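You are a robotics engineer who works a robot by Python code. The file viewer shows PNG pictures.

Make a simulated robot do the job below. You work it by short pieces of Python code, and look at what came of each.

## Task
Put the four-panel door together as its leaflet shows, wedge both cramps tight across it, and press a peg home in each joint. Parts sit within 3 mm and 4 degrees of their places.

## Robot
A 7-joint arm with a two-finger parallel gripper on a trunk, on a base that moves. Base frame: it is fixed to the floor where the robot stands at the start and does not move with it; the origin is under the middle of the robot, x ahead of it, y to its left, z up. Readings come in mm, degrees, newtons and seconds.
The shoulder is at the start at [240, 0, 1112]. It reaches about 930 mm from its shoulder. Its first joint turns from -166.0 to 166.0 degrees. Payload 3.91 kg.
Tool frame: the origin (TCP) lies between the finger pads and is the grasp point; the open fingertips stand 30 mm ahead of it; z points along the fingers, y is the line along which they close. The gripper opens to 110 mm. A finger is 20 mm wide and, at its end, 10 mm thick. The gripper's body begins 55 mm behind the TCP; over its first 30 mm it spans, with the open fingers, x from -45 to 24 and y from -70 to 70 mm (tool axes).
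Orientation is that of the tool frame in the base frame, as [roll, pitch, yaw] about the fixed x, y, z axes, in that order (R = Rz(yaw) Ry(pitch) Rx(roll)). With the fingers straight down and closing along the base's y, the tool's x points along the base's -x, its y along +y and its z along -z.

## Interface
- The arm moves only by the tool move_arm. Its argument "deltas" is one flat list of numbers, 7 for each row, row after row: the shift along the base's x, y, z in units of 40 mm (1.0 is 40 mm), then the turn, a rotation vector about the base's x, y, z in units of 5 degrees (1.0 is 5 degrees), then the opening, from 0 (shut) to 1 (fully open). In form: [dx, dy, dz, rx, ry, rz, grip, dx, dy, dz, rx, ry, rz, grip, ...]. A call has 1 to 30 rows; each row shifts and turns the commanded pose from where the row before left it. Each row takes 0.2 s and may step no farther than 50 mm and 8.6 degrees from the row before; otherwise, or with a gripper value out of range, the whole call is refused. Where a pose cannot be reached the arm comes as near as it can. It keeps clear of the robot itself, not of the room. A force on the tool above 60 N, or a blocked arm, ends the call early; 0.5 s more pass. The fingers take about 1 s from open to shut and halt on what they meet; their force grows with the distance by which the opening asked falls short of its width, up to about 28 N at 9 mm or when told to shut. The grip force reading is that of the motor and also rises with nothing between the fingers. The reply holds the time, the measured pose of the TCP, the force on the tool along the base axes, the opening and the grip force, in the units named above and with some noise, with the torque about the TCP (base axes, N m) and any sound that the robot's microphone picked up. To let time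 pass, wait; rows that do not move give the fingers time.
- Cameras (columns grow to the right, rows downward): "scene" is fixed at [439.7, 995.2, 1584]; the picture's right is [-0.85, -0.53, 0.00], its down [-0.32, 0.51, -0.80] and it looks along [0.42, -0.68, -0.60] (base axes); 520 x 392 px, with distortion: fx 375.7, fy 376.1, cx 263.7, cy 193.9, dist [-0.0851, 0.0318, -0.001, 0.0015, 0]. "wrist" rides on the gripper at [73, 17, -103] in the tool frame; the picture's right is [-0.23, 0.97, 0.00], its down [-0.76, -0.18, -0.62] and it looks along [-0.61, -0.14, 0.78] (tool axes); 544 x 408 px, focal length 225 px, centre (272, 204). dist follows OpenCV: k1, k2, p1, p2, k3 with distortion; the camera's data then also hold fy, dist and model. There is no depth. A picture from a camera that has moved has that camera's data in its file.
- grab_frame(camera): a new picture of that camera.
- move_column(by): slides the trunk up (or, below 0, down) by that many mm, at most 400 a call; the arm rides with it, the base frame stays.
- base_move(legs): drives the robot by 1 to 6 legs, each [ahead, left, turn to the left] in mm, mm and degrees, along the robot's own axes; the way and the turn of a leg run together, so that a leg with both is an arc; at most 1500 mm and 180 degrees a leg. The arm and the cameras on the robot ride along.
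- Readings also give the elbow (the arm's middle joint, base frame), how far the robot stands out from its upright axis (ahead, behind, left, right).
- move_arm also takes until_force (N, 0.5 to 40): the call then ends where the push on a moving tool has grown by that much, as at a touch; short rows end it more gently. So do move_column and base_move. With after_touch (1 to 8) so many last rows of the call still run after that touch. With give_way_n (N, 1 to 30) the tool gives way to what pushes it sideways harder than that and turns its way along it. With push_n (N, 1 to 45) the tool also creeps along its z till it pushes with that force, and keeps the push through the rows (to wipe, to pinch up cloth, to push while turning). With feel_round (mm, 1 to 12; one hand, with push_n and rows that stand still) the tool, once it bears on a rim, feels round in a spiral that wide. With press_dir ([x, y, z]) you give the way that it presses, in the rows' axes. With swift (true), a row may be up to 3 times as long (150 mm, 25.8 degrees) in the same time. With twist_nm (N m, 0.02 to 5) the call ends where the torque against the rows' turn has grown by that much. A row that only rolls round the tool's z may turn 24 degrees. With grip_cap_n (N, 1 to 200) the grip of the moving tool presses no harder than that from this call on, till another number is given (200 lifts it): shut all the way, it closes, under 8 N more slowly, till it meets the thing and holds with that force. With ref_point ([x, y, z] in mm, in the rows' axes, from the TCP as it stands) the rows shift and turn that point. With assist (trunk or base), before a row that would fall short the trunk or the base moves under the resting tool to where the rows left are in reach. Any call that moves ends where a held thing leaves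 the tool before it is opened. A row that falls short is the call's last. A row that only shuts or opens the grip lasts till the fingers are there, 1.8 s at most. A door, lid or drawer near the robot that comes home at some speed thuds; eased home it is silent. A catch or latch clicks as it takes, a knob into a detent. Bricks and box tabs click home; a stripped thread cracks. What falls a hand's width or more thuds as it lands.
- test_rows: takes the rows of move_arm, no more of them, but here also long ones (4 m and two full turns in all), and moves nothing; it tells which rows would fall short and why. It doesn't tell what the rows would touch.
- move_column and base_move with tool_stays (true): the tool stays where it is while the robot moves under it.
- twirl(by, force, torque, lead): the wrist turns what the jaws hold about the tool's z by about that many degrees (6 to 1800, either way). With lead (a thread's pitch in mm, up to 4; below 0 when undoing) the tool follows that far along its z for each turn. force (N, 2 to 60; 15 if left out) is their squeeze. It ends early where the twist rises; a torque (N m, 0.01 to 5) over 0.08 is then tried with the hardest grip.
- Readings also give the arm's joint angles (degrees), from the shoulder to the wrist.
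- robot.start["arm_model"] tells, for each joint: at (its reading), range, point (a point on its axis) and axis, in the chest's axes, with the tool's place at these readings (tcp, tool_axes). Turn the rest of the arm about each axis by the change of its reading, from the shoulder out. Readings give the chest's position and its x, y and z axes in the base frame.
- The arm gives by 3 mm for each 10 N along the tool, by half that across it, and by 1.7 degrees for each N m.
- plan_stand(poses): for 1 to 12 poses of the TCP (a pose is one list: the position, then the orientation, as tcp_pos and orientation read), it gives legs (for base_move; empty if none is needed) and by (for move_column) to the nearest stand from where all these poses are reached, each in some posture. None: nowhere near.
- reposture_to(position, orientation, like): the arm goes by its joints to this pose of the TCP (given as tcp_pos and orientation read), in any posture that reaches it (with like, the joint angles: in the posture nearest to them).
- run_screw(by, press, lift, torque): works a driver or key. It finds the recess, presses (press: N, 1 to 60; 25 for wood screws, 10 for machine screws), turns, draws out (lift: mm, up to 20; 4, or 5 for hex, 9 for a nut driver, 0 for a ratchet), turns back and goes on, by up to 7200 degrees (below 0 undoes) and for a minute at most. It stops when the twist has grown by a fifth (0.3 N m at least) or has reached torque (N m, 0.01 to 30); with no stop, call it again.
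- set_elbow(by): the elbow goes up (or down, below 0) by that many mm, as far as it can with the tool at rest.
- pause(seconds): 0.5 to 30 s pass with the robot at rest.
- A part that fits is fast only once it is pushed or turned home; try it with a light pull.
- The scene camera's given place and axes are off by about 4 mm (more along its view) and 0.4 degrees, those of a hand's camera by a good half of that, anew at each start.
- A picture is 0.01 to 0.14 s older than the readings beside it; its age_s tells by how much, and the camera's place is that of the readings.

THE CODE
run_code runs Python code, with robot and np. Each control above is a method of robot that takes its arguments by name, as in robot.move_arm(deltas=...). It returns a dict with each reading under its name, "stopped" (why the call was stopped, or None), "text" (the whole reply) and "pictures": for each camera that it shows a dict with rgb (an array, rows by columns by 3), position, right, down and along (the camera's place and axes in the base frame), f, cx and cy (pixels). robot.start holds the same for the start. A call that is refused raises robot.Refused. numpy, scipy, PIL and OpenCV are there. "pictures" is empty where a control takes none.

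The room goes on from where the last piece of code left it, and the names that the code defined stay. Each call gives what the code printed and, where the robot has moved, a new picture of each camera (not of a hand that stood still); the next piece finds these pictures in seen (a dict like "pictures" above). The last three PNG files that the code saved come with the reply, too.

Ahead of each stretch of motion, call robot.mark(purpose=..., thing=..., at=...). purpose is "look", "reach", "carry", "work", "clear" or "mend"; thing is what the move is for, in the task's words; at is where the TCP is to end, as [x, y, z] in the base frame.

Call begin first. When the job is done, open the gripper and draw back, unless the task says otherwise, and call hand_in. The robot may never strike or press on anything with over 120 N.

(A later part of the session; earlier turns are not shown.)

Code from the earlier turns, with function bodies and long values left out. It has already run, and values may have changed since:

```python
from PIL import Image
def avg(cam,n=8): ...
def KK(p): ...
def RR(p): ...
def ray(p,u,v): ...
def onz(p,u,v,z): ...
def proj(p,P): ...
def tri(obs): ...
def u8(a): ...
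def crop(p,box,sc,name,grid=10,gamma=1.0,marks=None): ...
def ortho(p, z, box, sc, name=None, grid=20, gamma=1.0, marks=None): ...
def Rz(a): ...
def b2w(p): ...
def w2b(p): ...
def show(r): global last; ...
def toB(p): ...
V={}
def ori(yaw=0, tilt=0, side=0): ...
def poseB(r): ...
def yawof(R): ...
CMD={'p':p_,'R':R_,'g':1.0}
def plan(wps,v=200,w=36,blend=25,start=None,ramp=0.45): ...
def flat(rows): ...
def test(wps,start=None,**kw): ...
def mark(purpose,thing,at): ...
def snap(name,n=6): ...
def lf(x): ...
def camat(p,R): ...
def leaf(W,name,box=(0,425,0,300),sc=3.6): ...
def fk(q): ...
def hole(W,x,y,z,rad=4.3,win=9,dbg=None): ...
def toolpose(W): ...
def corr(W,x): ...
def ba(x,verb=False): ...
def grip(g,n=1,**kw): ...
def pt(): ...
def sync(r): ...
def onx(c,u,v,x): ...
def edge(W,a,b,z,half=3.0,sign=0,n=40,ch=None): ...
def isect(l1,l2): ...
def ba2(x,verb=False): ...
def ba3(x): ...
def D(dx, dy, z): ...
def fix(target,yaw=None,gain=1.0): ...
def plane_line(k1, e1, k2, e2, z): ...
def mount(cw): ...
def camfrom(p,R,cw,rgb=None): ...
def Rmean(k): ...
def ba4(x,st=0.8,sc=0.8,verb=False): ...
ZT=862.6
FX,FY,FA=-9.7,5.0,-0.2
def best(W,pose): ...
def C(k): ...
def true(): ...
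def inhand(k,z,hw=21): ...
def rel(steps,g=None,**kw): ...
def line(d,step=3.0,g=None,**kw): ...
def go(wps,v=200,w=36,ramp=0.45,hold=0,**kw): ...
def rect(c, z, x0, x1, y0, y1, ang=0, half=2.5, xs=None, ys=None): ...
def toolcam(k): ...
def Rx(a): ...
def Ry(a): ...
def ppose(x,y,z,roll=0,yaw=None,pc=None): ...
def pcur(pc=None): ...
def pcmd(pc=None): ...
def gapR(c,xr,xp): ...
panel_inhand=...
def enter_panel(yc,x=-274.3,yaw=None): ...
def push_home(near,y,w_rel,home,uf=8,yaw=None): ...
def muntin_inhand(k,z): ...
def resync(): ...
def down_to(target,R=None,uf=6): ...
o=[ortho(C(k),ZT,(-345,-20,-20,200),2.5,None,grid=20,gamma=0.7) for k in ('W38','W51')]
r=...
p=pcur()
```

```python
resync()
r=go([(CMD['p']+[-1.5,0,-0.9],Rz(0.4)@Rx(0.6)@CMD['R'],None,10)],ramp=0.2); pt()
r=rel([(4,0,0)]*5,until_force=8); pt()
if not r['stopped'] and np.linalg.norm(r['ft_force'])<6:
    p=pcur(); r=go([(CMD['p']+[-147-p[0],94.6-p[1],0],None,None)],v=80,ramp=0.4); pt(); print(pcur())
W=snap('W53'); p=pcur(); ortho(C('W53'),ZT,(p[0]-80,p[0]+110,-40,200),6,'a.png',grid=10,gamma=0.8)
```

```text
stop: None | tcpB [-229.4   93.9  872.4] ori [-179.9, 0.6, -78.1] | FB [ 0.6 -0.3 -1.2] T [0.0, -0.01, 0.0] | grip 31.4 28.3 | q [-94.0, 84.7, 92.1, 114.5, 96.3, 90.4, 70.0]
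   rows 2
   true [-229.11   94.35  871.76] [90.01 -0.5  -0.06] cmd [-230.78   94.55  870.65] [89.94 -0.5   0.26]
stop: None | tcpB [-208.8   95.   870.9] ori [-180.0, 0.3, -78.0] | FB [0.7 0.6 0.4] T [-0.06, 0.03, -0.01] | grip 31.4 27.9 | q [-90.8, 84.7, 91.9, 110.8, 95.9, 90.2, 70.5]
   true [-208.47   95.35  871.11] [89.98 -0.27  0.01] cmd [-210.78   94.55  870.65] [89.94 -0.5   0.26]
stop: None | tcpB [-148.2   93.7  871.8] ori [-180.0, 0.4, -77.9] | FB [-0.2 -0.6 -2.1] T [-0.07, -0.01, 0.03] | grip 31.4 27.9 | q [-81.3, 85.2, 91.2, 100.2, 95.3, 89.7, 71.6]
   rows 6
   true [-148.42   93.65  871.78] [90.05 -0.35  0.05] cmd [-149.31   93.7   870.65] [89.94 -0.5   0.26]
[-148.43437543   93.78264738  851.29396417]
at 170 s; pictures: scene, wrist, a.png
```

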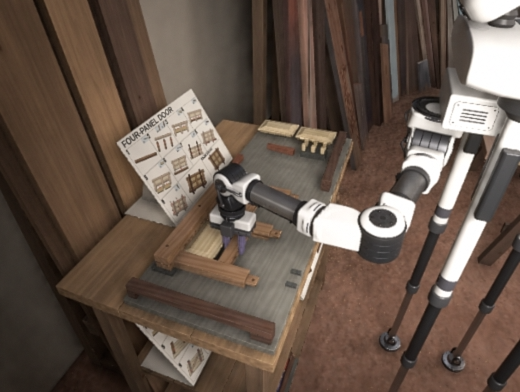

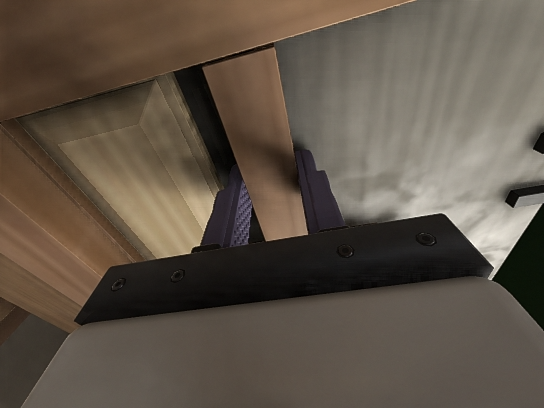

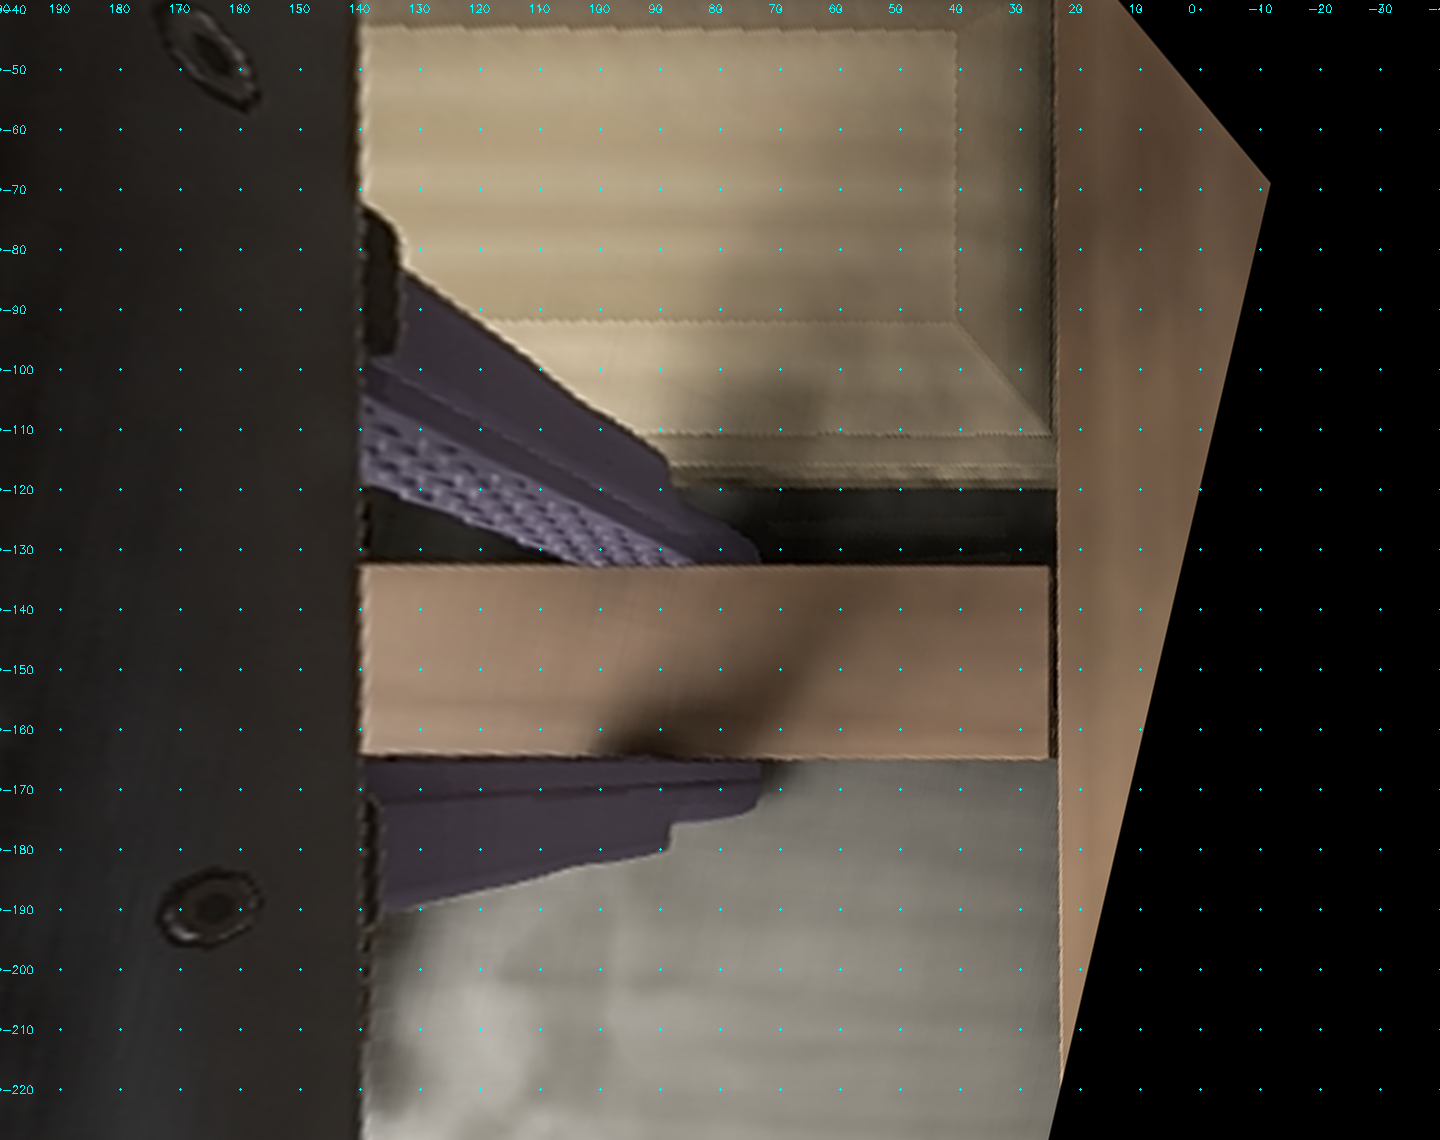

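```python
def push_home(near,y,w_rel,home,uf=8):
    r=grip(w_rel/110.2); resync()
    R=ori(90+FA); p=CMD['p'].copy(); xb=near-11.6-5
    r=go([([p[0],p[1],908],None,None,90),([(p[0]+xb)/2,y,911],R,w_rel/220,110),([xb,y,906],R,0.03,110),([xb,y,897],None,0.03,70)],ramp=0.25); p,_=pt()
    if r['stopped']: return r
    dz=873-p[2]
    r=rel([(0,0,dz/5)]*5+[(5,0,0)]*int(np.ceil((home-11.6+3-p[0])/5)),until_force=uf); p,_=pt(); print('edge at',p[0]+11.6,'wanted',home)
    return r
mark('work','second muntin',[-150.5,94.5,873])
r=push_home(-164.6,94.5,39,-138.6)
W=snap('W54'); ortho(C('W54'),ZT,(-200,-10,-40,200),6,'a.png',grid=10,gamma=0.8)
```

```text
stop: None | tcpB [-148.2   93.7  872. ] ori [-179.9, 0.4, -77.9] | FB [-0.2 -1.2  0.5] T [0.02, 0.02, -0.02] | grip 39.5 0.1 | q [-81.4, 85.2, 91.2, 100.2, 95.4, 89.7, 71.6]
stop: None | tcpB [-180.6   93.3  895.2] ori [-179.8, 0.5, -78.0] | FB [-0.3  0.4 -0.4] T [-0.01, 0.01, -0.01] | grip 3.2 0.0 | q [-86.5, 86.6, 89.1, 106.7, 93.5, 91.7, 70.4]
   rows 6
   true [-181.11   93.03  895.6 ] [89.98 -0.42 -0.18] cmd [-181.2   94.5  897. ] [89.8  0.   0. ]
stop: stopped in row 12: the force on the tool changed by as much as was asked; the commanded pose now lies on the row's line, as far along as the tool got | tcpB [-150.7   93.7  872.6] ori [179.9, 0.5, -78.1] | FB [-3.1  0.4 -0.2] T [-0.01, 0.1, 0.02] | grip 2.7 0.0 | q [-81.6, 85.5, 91.1, 100.6, 95.1, 90.0, 71.4]
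   true [-150.25   93.74  871.86] [89.95 -0.46  0.1 ] cmd [-150.25   94.5   874.4 ] [89.8  0.   0. ]
edge at -138.64946161015732 wanted -138.6
at 175 s; pictures: scene, wrist, a.png
```

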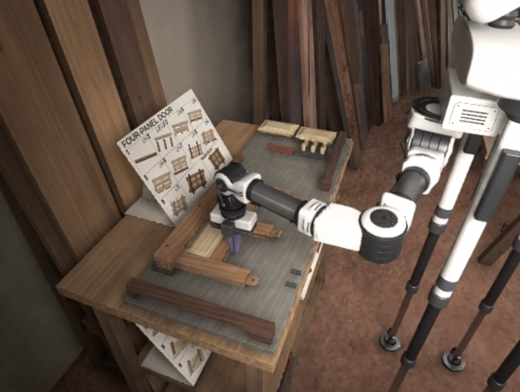

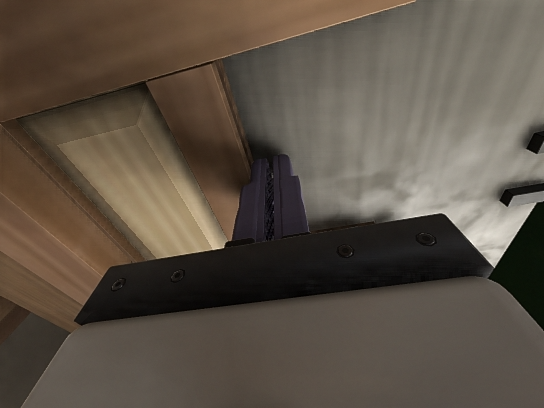

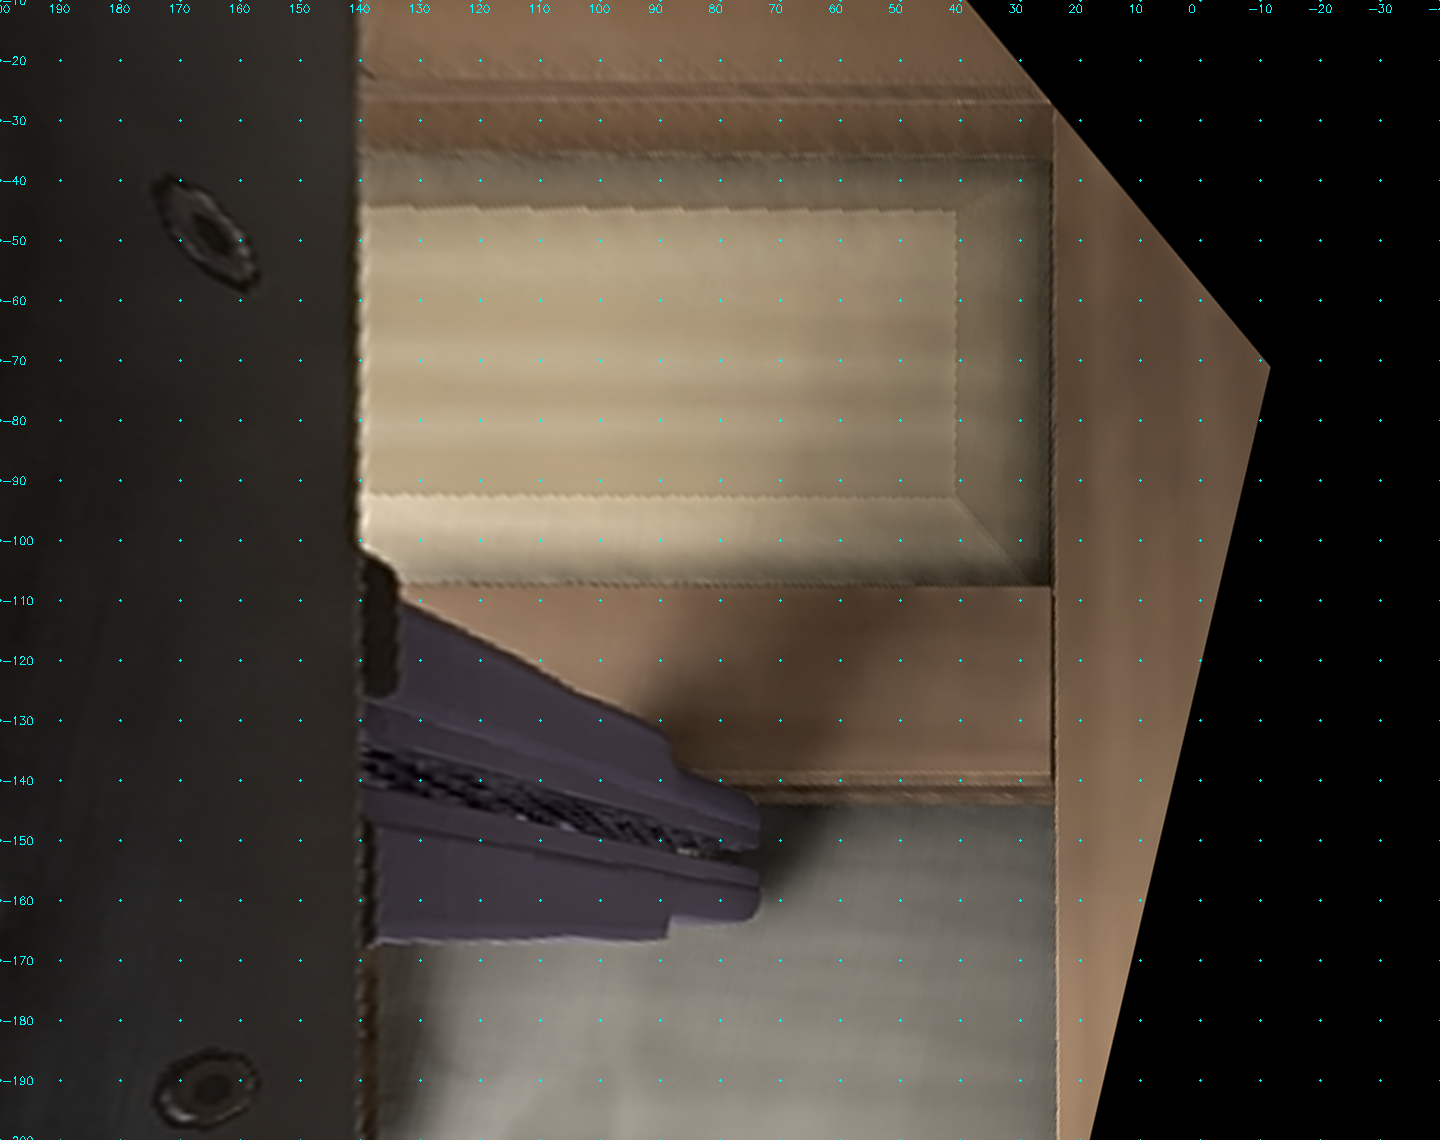

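```python
mark('reach','third panel',[-209.5,-599.5,883])
resync()
wp=[([-156,94,886],None,0.05,90),([-158,55,930],ori(98),0.15),([-205,-540,945],ori(177),1),([-209.5,-597,930],ori(180,0.15),1,150),([-209.5,-599.5,912],None,1,100)]
t=test(wp,v=235,w=40)
if 'every row' in t['text']:
    r=go(wp,v=235,w=40); pt()
    W=snap('W55'); ortho(C('W55'),863.5,(-320,-100,-700,-500),6,'a.png',grid=10,gamma=0.9)
    ctr,u,v=rect(C('W55'),863.5,-134.3,-285.3,-552.7,-646.3,half=3)
    rect(C('W55'),864.5,-141.2,-277.8,-559,-640.2,half=2.5)
```

```text
20 rows: every row is in reach
stop: None | tcpB [-207.7 -598.8  912. ] ori [-179.6, 0.1, 12.1] | FB [ 0.1 -0.   0.6] T [0.02, -0.02, -0.03] | grip 108.1 0.1 | q [4.8, 92.8, 91.3, 87.8, 87.0, 89.0, -92.1]
   rows 20
   true [-207.82 -599.19  911.85] [-179.9    -0.02   -0.29] cmd [-209.5 -599.5  912. ] [180.    -0.15   0.  ]
centre [-209.29 -599.55] size 150.93 93.73 ang -0.55 -0.0 res [0.04 0.05 0.06 0.29]
centre [-208.63 -599.99] size 136.41 81.16 ang -0.12 0.04 res [0.03 0.07 0.04 0.03]
at 179 s; pictures: scene, wrist, a.png
```

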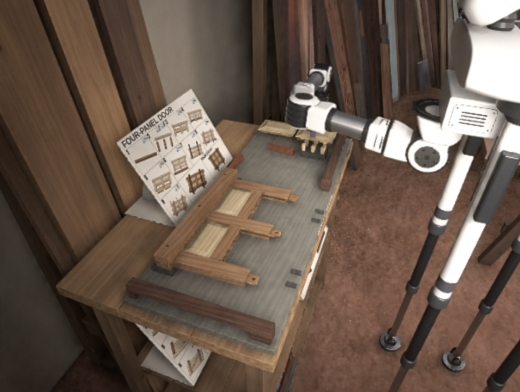

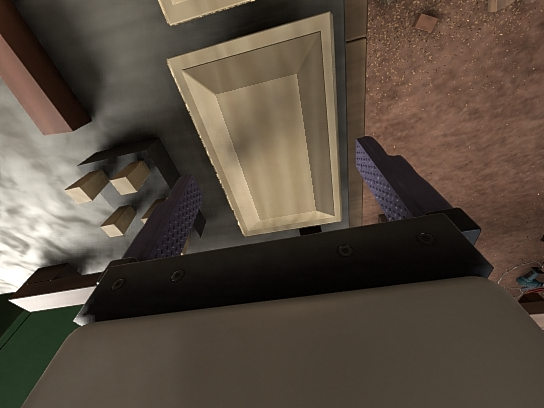

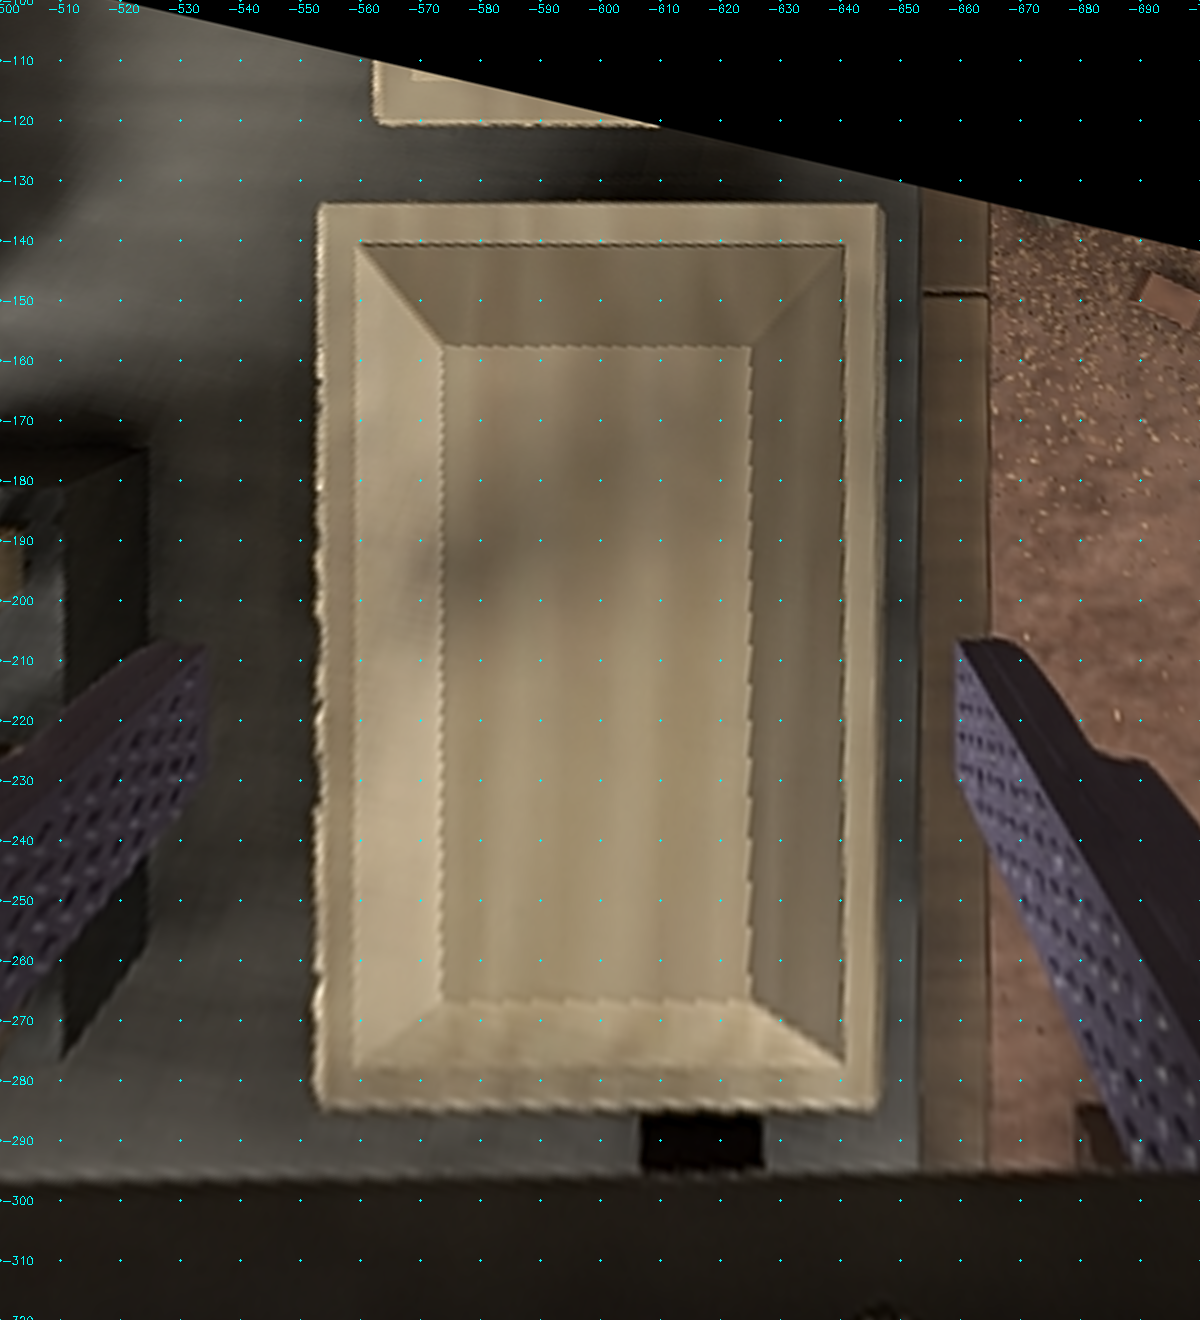

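```python
r=down_to([ctr[0],-599.8,883.5],ori(179.9,0.0)); pt()
if not r['stopped']:
    r=grip(0.0); pg,Rg=pt(); W=snap('W56'); z_,ex=panel_inhand('W56')
    PC=np.array([ex-75.5,0,z_+4.0]); print(PC)
    mark('carry','third panel',[-274,-85,875])
    pA,RA=ppose(-274,-89.4,868,-3)
    wp=[([-209.5,-599,938],None,0,120),([-215,-540,948],ori(172),0),(pA+[0,-60,48],Rz(5)@RA,0),(pA+[0,-3,22],RA,0,150),(pA,None,0,90)]
    t=test(wp,v=210,w=38)
    if 'every row' in t['text']:
        r=go(wp,v=210,w=38); pt(); print(pcur()); W=snap('W57')
        ortho(C('W57'),854.6,(-350,-110,-220,20),5,'a.png',grid=10,gamma=0.8)
        c=C('W57'); print('right',np.round(edge(c,(-150,-154.5),(-212,-154.5),ZT,half=3)[:2],2).tolist(),'mid',np.round(edge(c,(-40,-17),(-90,-17),ZT,half=3)[:2],2).tolist())
```

```text
d [ -1.47  -0.61 -28.35]
stop: None | tcpB [-208.9 -599.7  884.2] ori [-179.7, 0.1, 12.0] | FB [-0.3  0.1 -0.3] T [0.02, -0.02, 0.02] | grip 108.1 0.0 | q [5.0, 90.9, 93.3, 87.9, 88.9, 86.9, -92.3]
   rows 7
   true [-209.12 -600.03  884.69] [-179.94   -0.03   -0.19] cmd [-209.29 -599.8   883.5 ] [179.9   0.    0. ]
stop: None | tcpB [-208.7 -599.3  884.1] ori [179.7, -0.1, 12.1] | FB [-0.1  0.2 -0.2] T [0.04, 0.0, 0.03] | grip 94.2 27.7 | q [4.6, 90.9, 93.3, 88.4, 89.2, 86.5, -92.5]
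   true [-209.03 -599.41  884.53] [-179.92    0.15    0.31] cmd [-209.29 -599.8   883.5 ] [179.9   0.    0. ]
z 21.33 w 81.2 end [[75.14, -40.0], [75.1, 40.0]] ctr y 0.36
[-0.38048212  0.         25.33263791]
20 rows: every row is in reach
stop: None | tcpB [-275.2  -89.1  893.7] ori [-180.0, -3.1, -78.2] | FB [-0.2  0.2 -1.2] T [0.0, 0.02, -0.02] | grip 94.2 28.0 | q [-86.0, 82.6, 88.4, 137.5, 91.9, 94.2, 39.3]
   rows 20
   true [-275.57  -88.91  894.17] [89.82  3.08  0.02] cmd [-274.    -88.45  893.32] [89.8   3.   -0.01]
[-275.58482168  -89.89258435  868.84917057]
right [[-150.0, -156.29], [-212.0, -157.01]] mid [[-40.0, -17.11], [-90.0, -17.98]]
at 187 s; pictures: scene, wrist, a.png
```

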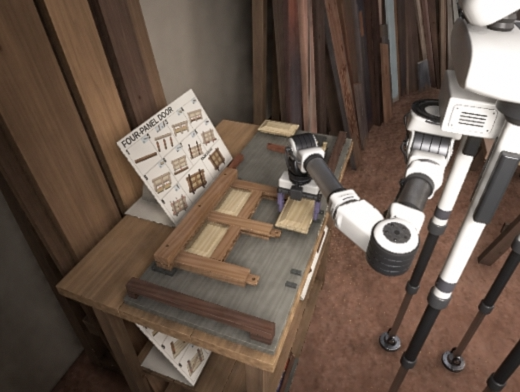

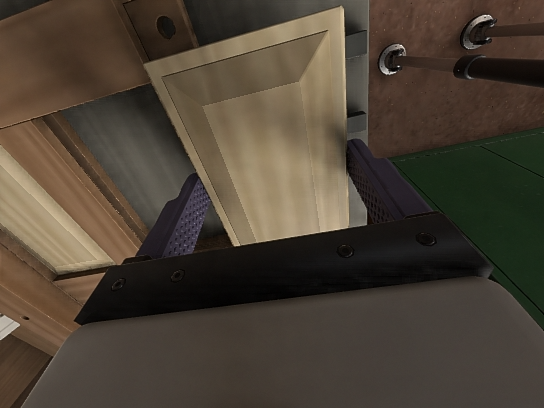

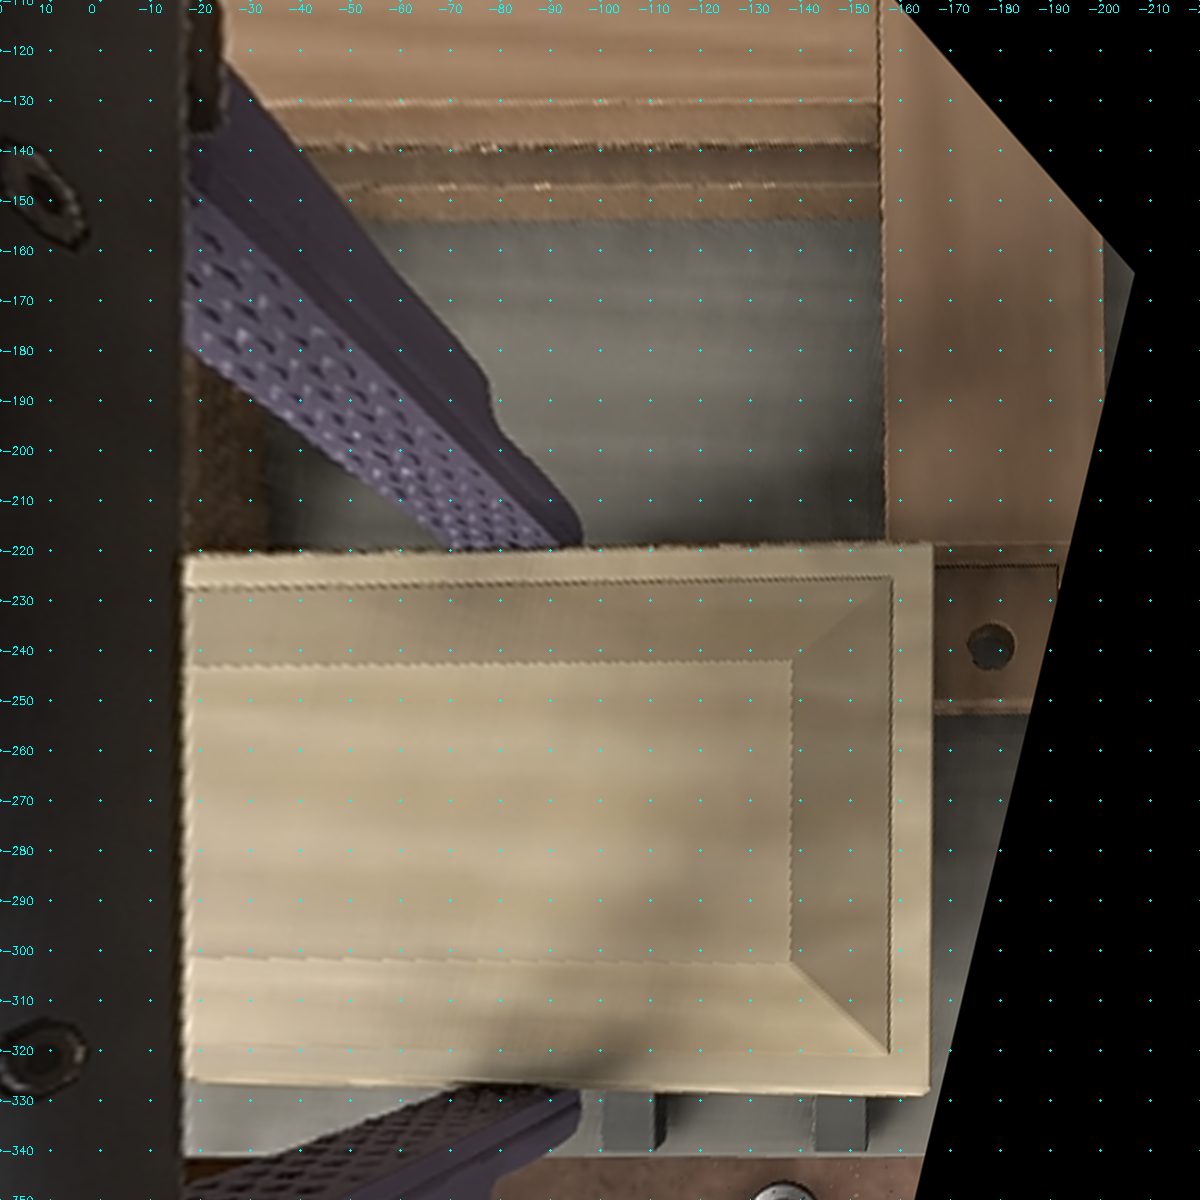

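```python
e=pcur()-pcmd(); e[2]*=0.5; x=-274.3
wp=[(*ppose(*(np.array([x,-90.0,856.0])-e),-3),0,22),(*ppose(*(np.array([x,-84.6,855.4])-e),-2.6),0,12),(*ppose(*(np.array([x,-85.6,852.0])-e),0.2),0,12)]
r=go(wp,w=8,ramp=0.2,until_force=5); pt(); print(pcur())
if not r['stopped']:
    r=line([0,0,-(pcur()[2]-847)],step=1.8,until_force=2.2); pt(); print(pcur())
W=snap('W58'); ortho(C('W58'),854.6,(-290,-190,-185,-75),12,'a.png',grid=5,gamma=0.8)
c=C('W58'); print('right',np.round(edge(c,(-150,-156),(-212,-156),ZT,half=3)[:2],2).tolist(),'mid',np.round(edge(c,(-40,-17),(-90,-17),ZT,half=3)[:2],2).tolist())
```

```text
stop: None | tcpB [-273.9  -84.8  879.6] ori [-180.0, -0.1, -78.2] | FB [ 0.3 -0.3 -1.6] T [-0.03, -0.02, -0.01] | grip 94.2 27.7 | q [-84.9, 82.6, 90.9, 137.4, 95.7, 94.7, 38.5]
   rows 8
   true [-273.63  -84.76  879.73] [89.82  0.1   0.03] cmd [-272.72  -85.58  876.91] [89.8 -0.2  0. ]
[-273.63712101  -84.42529593  854.39304816]
stop: stopped in row 5: the force on the tool changed by as much as was asked; the commanded pose now lies on the row's line, as far along as the tool got | tcpB [-273.6  -85.4  876.1] ori [-180.0, -0.2, -78.2] | FB [ 0.5 -0.4 -0.5] T [-0.05, 0.02, 0.02] | grip 94.2 27.7 | q [-84.8, 82.3, 91.7, 137.3, 96.3, 94.4, 38.4]
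   true [-273.19  -85.73  875.35] [89.8   0.22  0.01] cmd [-272.72  -85.58  875.35] [89.8 -0.2  0. ]
[-273.19497222  -85.4422143   850.01446671]
right [[-150.0, -155.62], [-212.0, -156.35]] mid [[-40.0, -15.48], [-90.0, -15.79]]
at 190 s; pictures: scene, wrist, a.png
```

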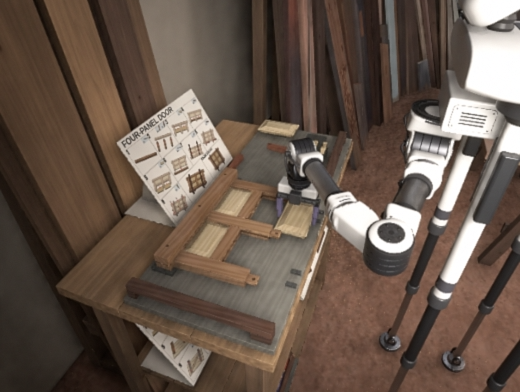

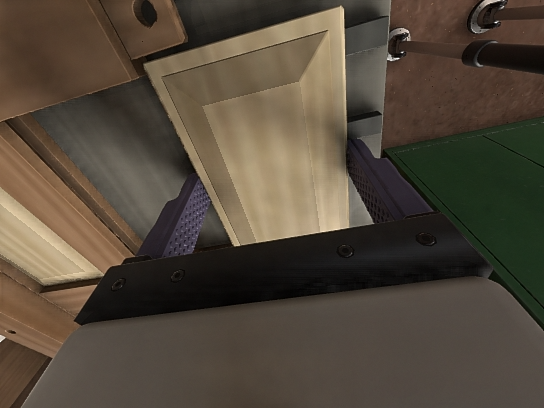

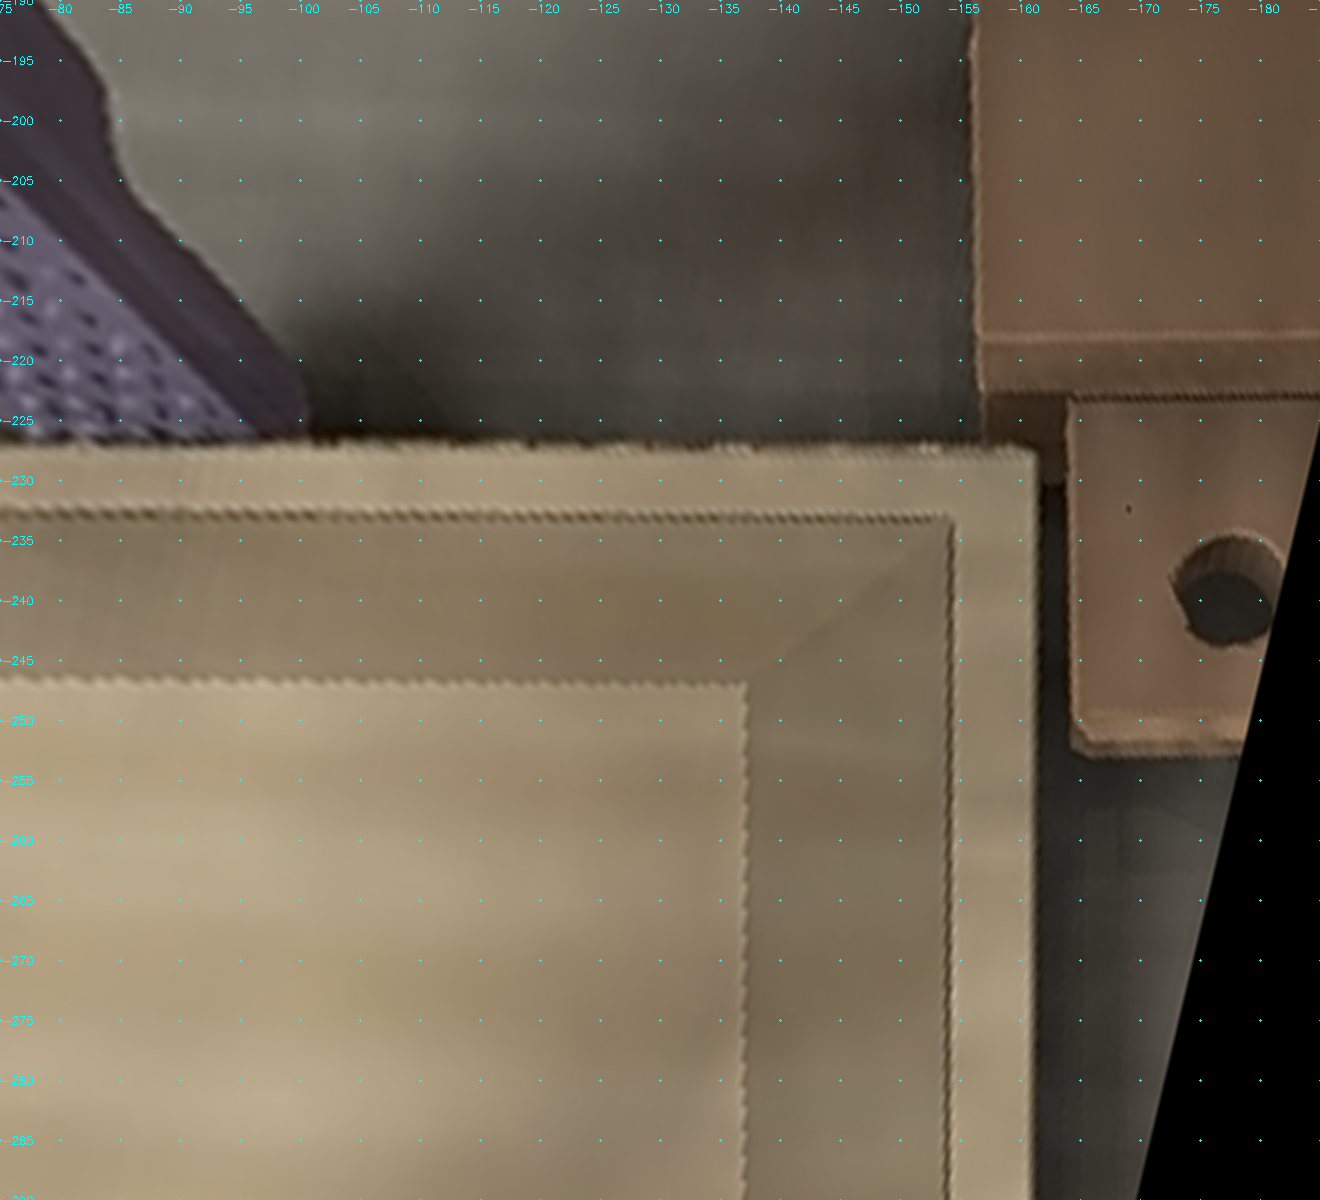

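```python
mark('work','third panel',[-201.5,-85.7,875])
r=rel([(2,-0.3,0)]+[(4.5,0,0)]*5,until_force=9); pt()
if not r['stopped'] and np.linalg.norm(r['ft_force'])<6:
    p=pcur(); r=go([(CMD['p']+[-202-p[0],-85.6-p[1],0],None,None)],v=70,ramp=0.4); pt(); print(pcur())
W=snap('W59'); p=pcur(); ortho(C('W59'),854.6,(p[0]-80,p[0]+110,-220,20),6,'a.png',grid=10,gamma=0.8)
```

```text
stop: None | tcpB [-249.   -85.6  875.1] ori [179.8, -0.3, -78.2] | FB [-1.8  0.9  2.6] T [-0.16, 0.03, -0.1] | grip 94.2 27.5 | q [-81.5, 82.6, 91.2, 133.0, 96.0, 94.2, 39.3]
   true [-248.73  -85.88  874.99] [89.83  0.28  0.26] cmd [-248.22  -85.88  875.35] [89.8 -0.2  0. ]
stop: None | tcpB [-203.6  -86.4  875.1] ori [179.8, -0.3, -78.2] | FB [-2.2 -1.   5.3] T [-0.2, 0.26, -0.04] | grip 94.2 28.1 | q [-75.6, 83.1, 90.5, 124.8, 95.6, 93.5, 41.6]
   rows 6
   true [-204.02  -86.24  875.37] [89.82  0.25  0.26] cmd [-201.37  -85.86  875.35] [89.8 -0.2  0. ]
[-204.13609082  -85.97411534  850.03988247]
at 193 s; pictures: scene, wrist, a.png
```

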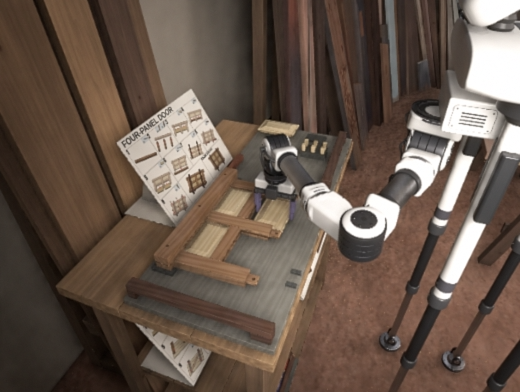

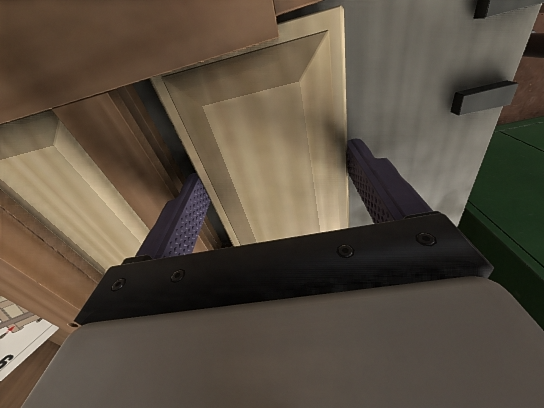

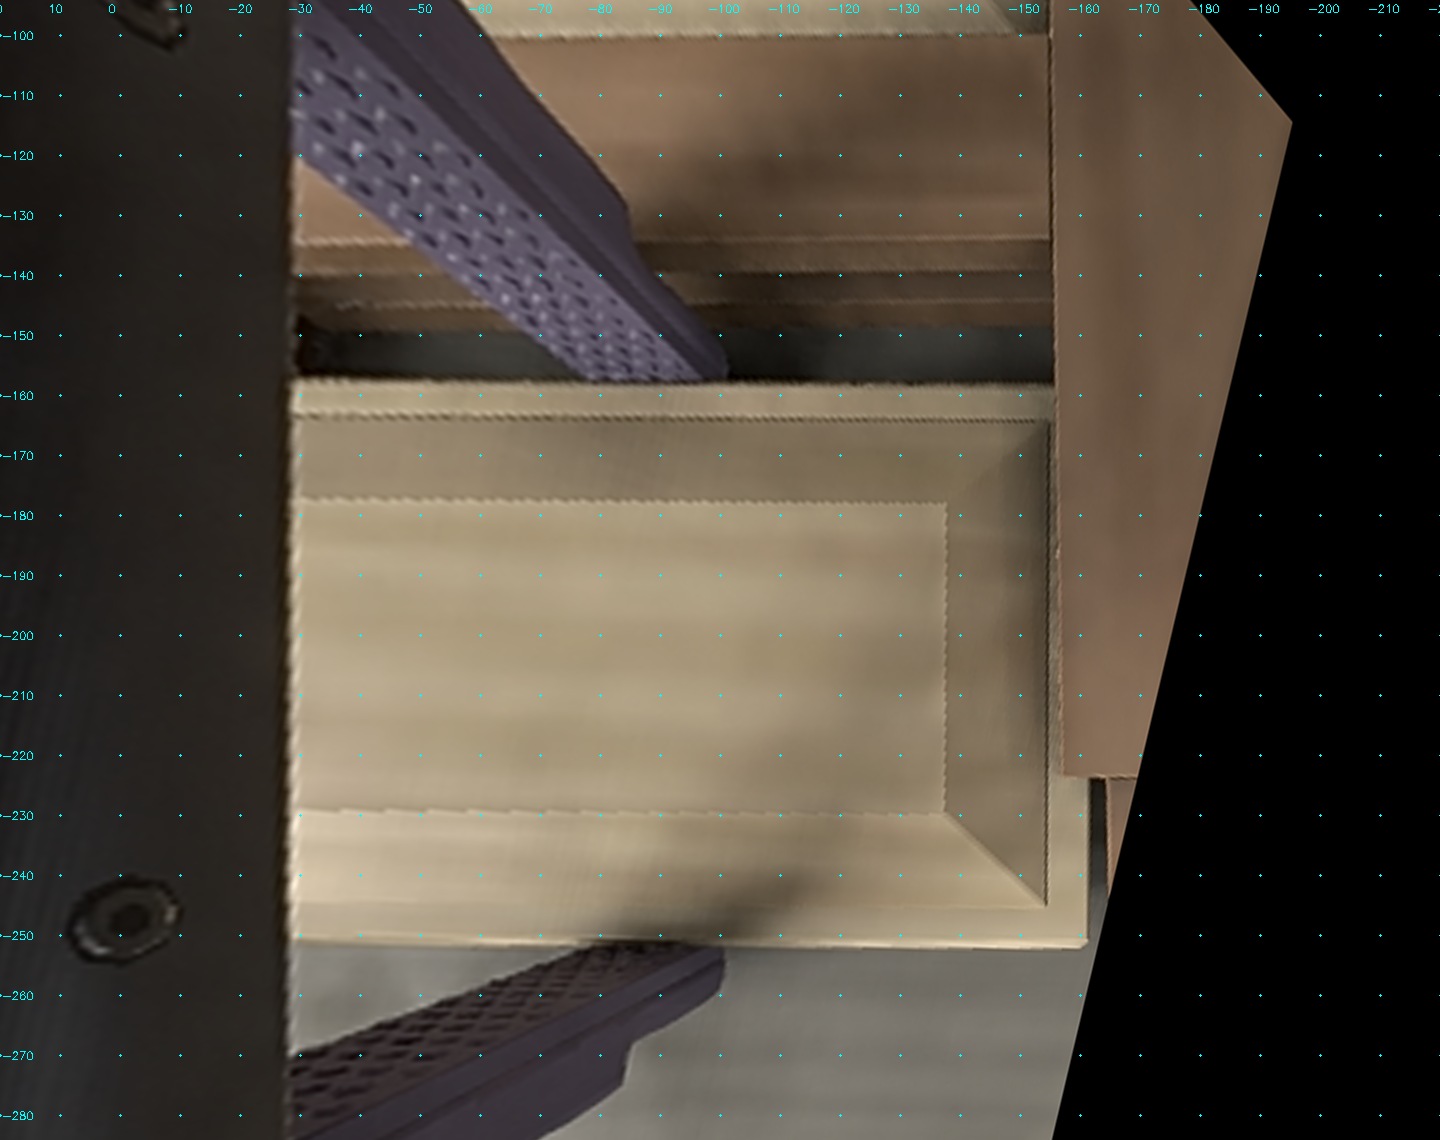

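```python
mark('work','third panel',[-238.3,-85.5,873])
r=push_home(-251.6,-85.6,101,-226.7)
W=snap('W60'); ortho(C('W60'),854.6,(-290,-100,-220,20),6,'a.png',grid=10,gamma=0.8)
```

```text
stop: None | tcpB [-203.2  -86.4  875.1] ori [179.8, -0.3, -78.2] | FB [ 0.7  0.4 -0.1] T [0.0, 0.0, -0.01] | grip 100.6 0.0 | q [-75.5, 83.2, 90.5, 124.8, 95.6, 93.5, 41.6]
stop: None | tcpB [-266.8  -86.2  896. ] ori [-179.7, 0.5, -78.2] | FB [ 0.6  0.1 -0.8] T [0.01, 0.01, -0.02] | grip 3.0 0.0 | q [-83.5, 84.9, 88.7, 136.8, 93.0, 94.8, 37.6]
   rows 8
   true [-267.21  -86.    895.47] [89.82 -0.47 -0.23] cmd [-268.2  -85.6  897. ] [89.8  0.   0. ]
stop: stopped in row 12: the force on the tool changed by as much as was asked; the commanded pose now lies on the row's line, as far along as the tool got | tcpB [-237.4  -85.1  871.9] ori [179.7, 0.5, -78.3] | FB [-2.2  1.4  0.5] T [-0.03, 0.06, 0.04] | grip 2.7 0.0 | q [-79.9, 84.1, 92.1, 131.2, 95.9, 92.9, 39.5]
   true [-238.23  -85.07  872.26] [89.72 -0.49  0.31] cmd [-238.23  -85.6   874.53] [89.8  0.   0. ]
edge at -226.63241949434519 wanted -226.7
at 200 s; pictures: scene, wrist, a.png
```

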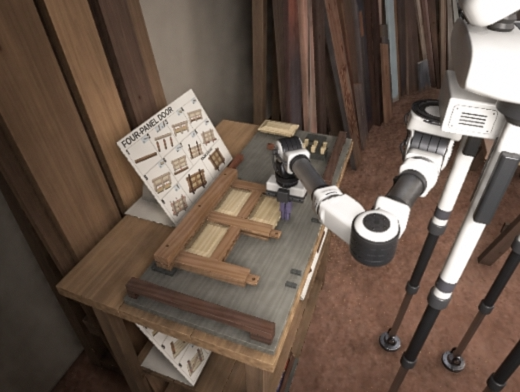

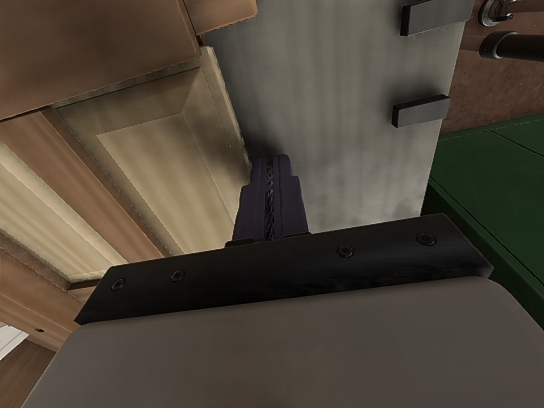

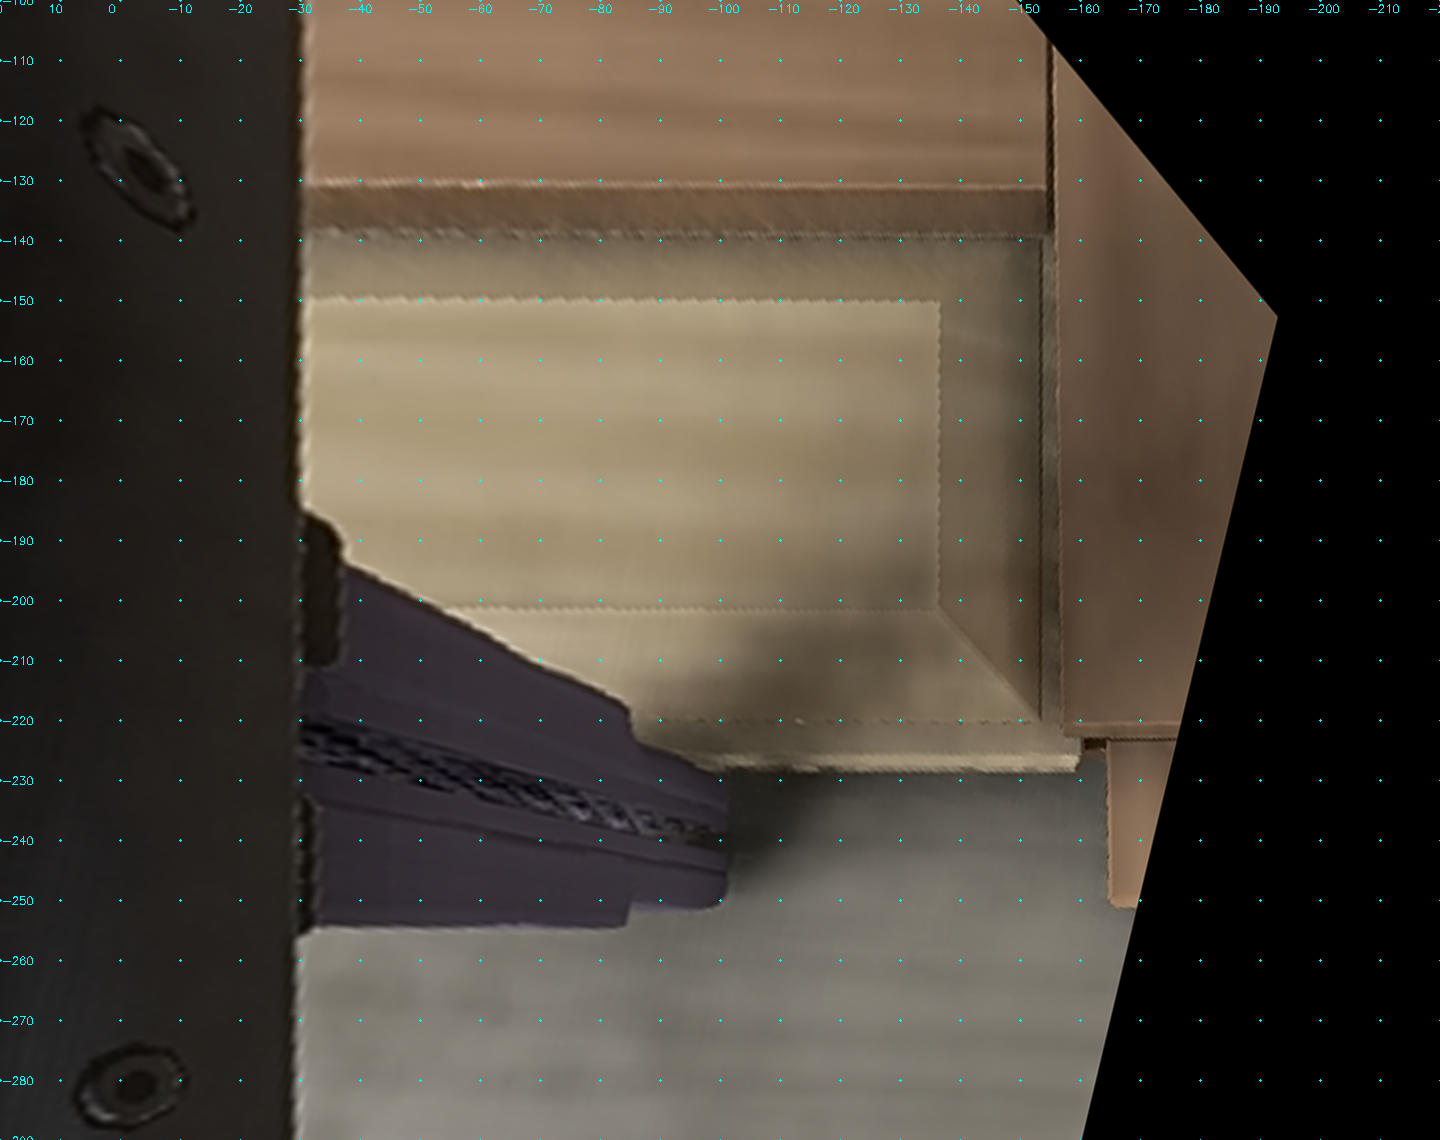

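```python
mark('reach','fourth panel',[-46.5,-609.3,883])
resync()
wp=[([-244,-85,886],None,0.05,90),([-232,-125,932],ori(100),0.2),([-62,-560,942],ori(178),1),([-46.5,-608,928],ori(180,0.1),1,150),([-46.5,-609.3,912],None,1,100)]
t=test(wp,v=235,w=40)
if 'every row' in t['text']:
    r=go(wp,v=235,w=40); pt()
    W=snap('W61'); ortho(C('W61'),863.5,(-160,60,-710,-510),5,'a.png',grid=10,gamma=0.9)
    ctr,u,v=rect(C('W61'),863.5,28.5,-121.5,-562.5,-656,half=3)
    rect(C('W61'),864.5,21.4,-114.6,-568.8,-650,half=2.5)
```

```text
17 rows: every row is in reach
stop: None | tcpB [ -46.8 -611.6  910.4] ori [-179.4, 0.4, 12.0] | FB [-0.5  0.1 -0.2] T [0.01, -0.03, 0.02] | grip 109.9 0.0 | q [17.7, 91.0, 89.3, 43.4, 89.8, 91.8, -60.6]
   rows 17
   true [ -46.53 -611.54  910.41] [-179.98   -0.29   -0.59] cmd [ -46.5 -609.3  912. ] [180.   -0.1   0. ]
centre [ -48.77 -607.33] size 149.45 93.81 ang 0.76 -0.55 res [0.11 0.66 0.95 0.81]
centre [ -47.45 -608.22] size 138.36 78.66 ang -0.11 2.33 res [1.1  0.54 0.22 0.02]
at 203 s; pictures: scene, wrist, a.png
```

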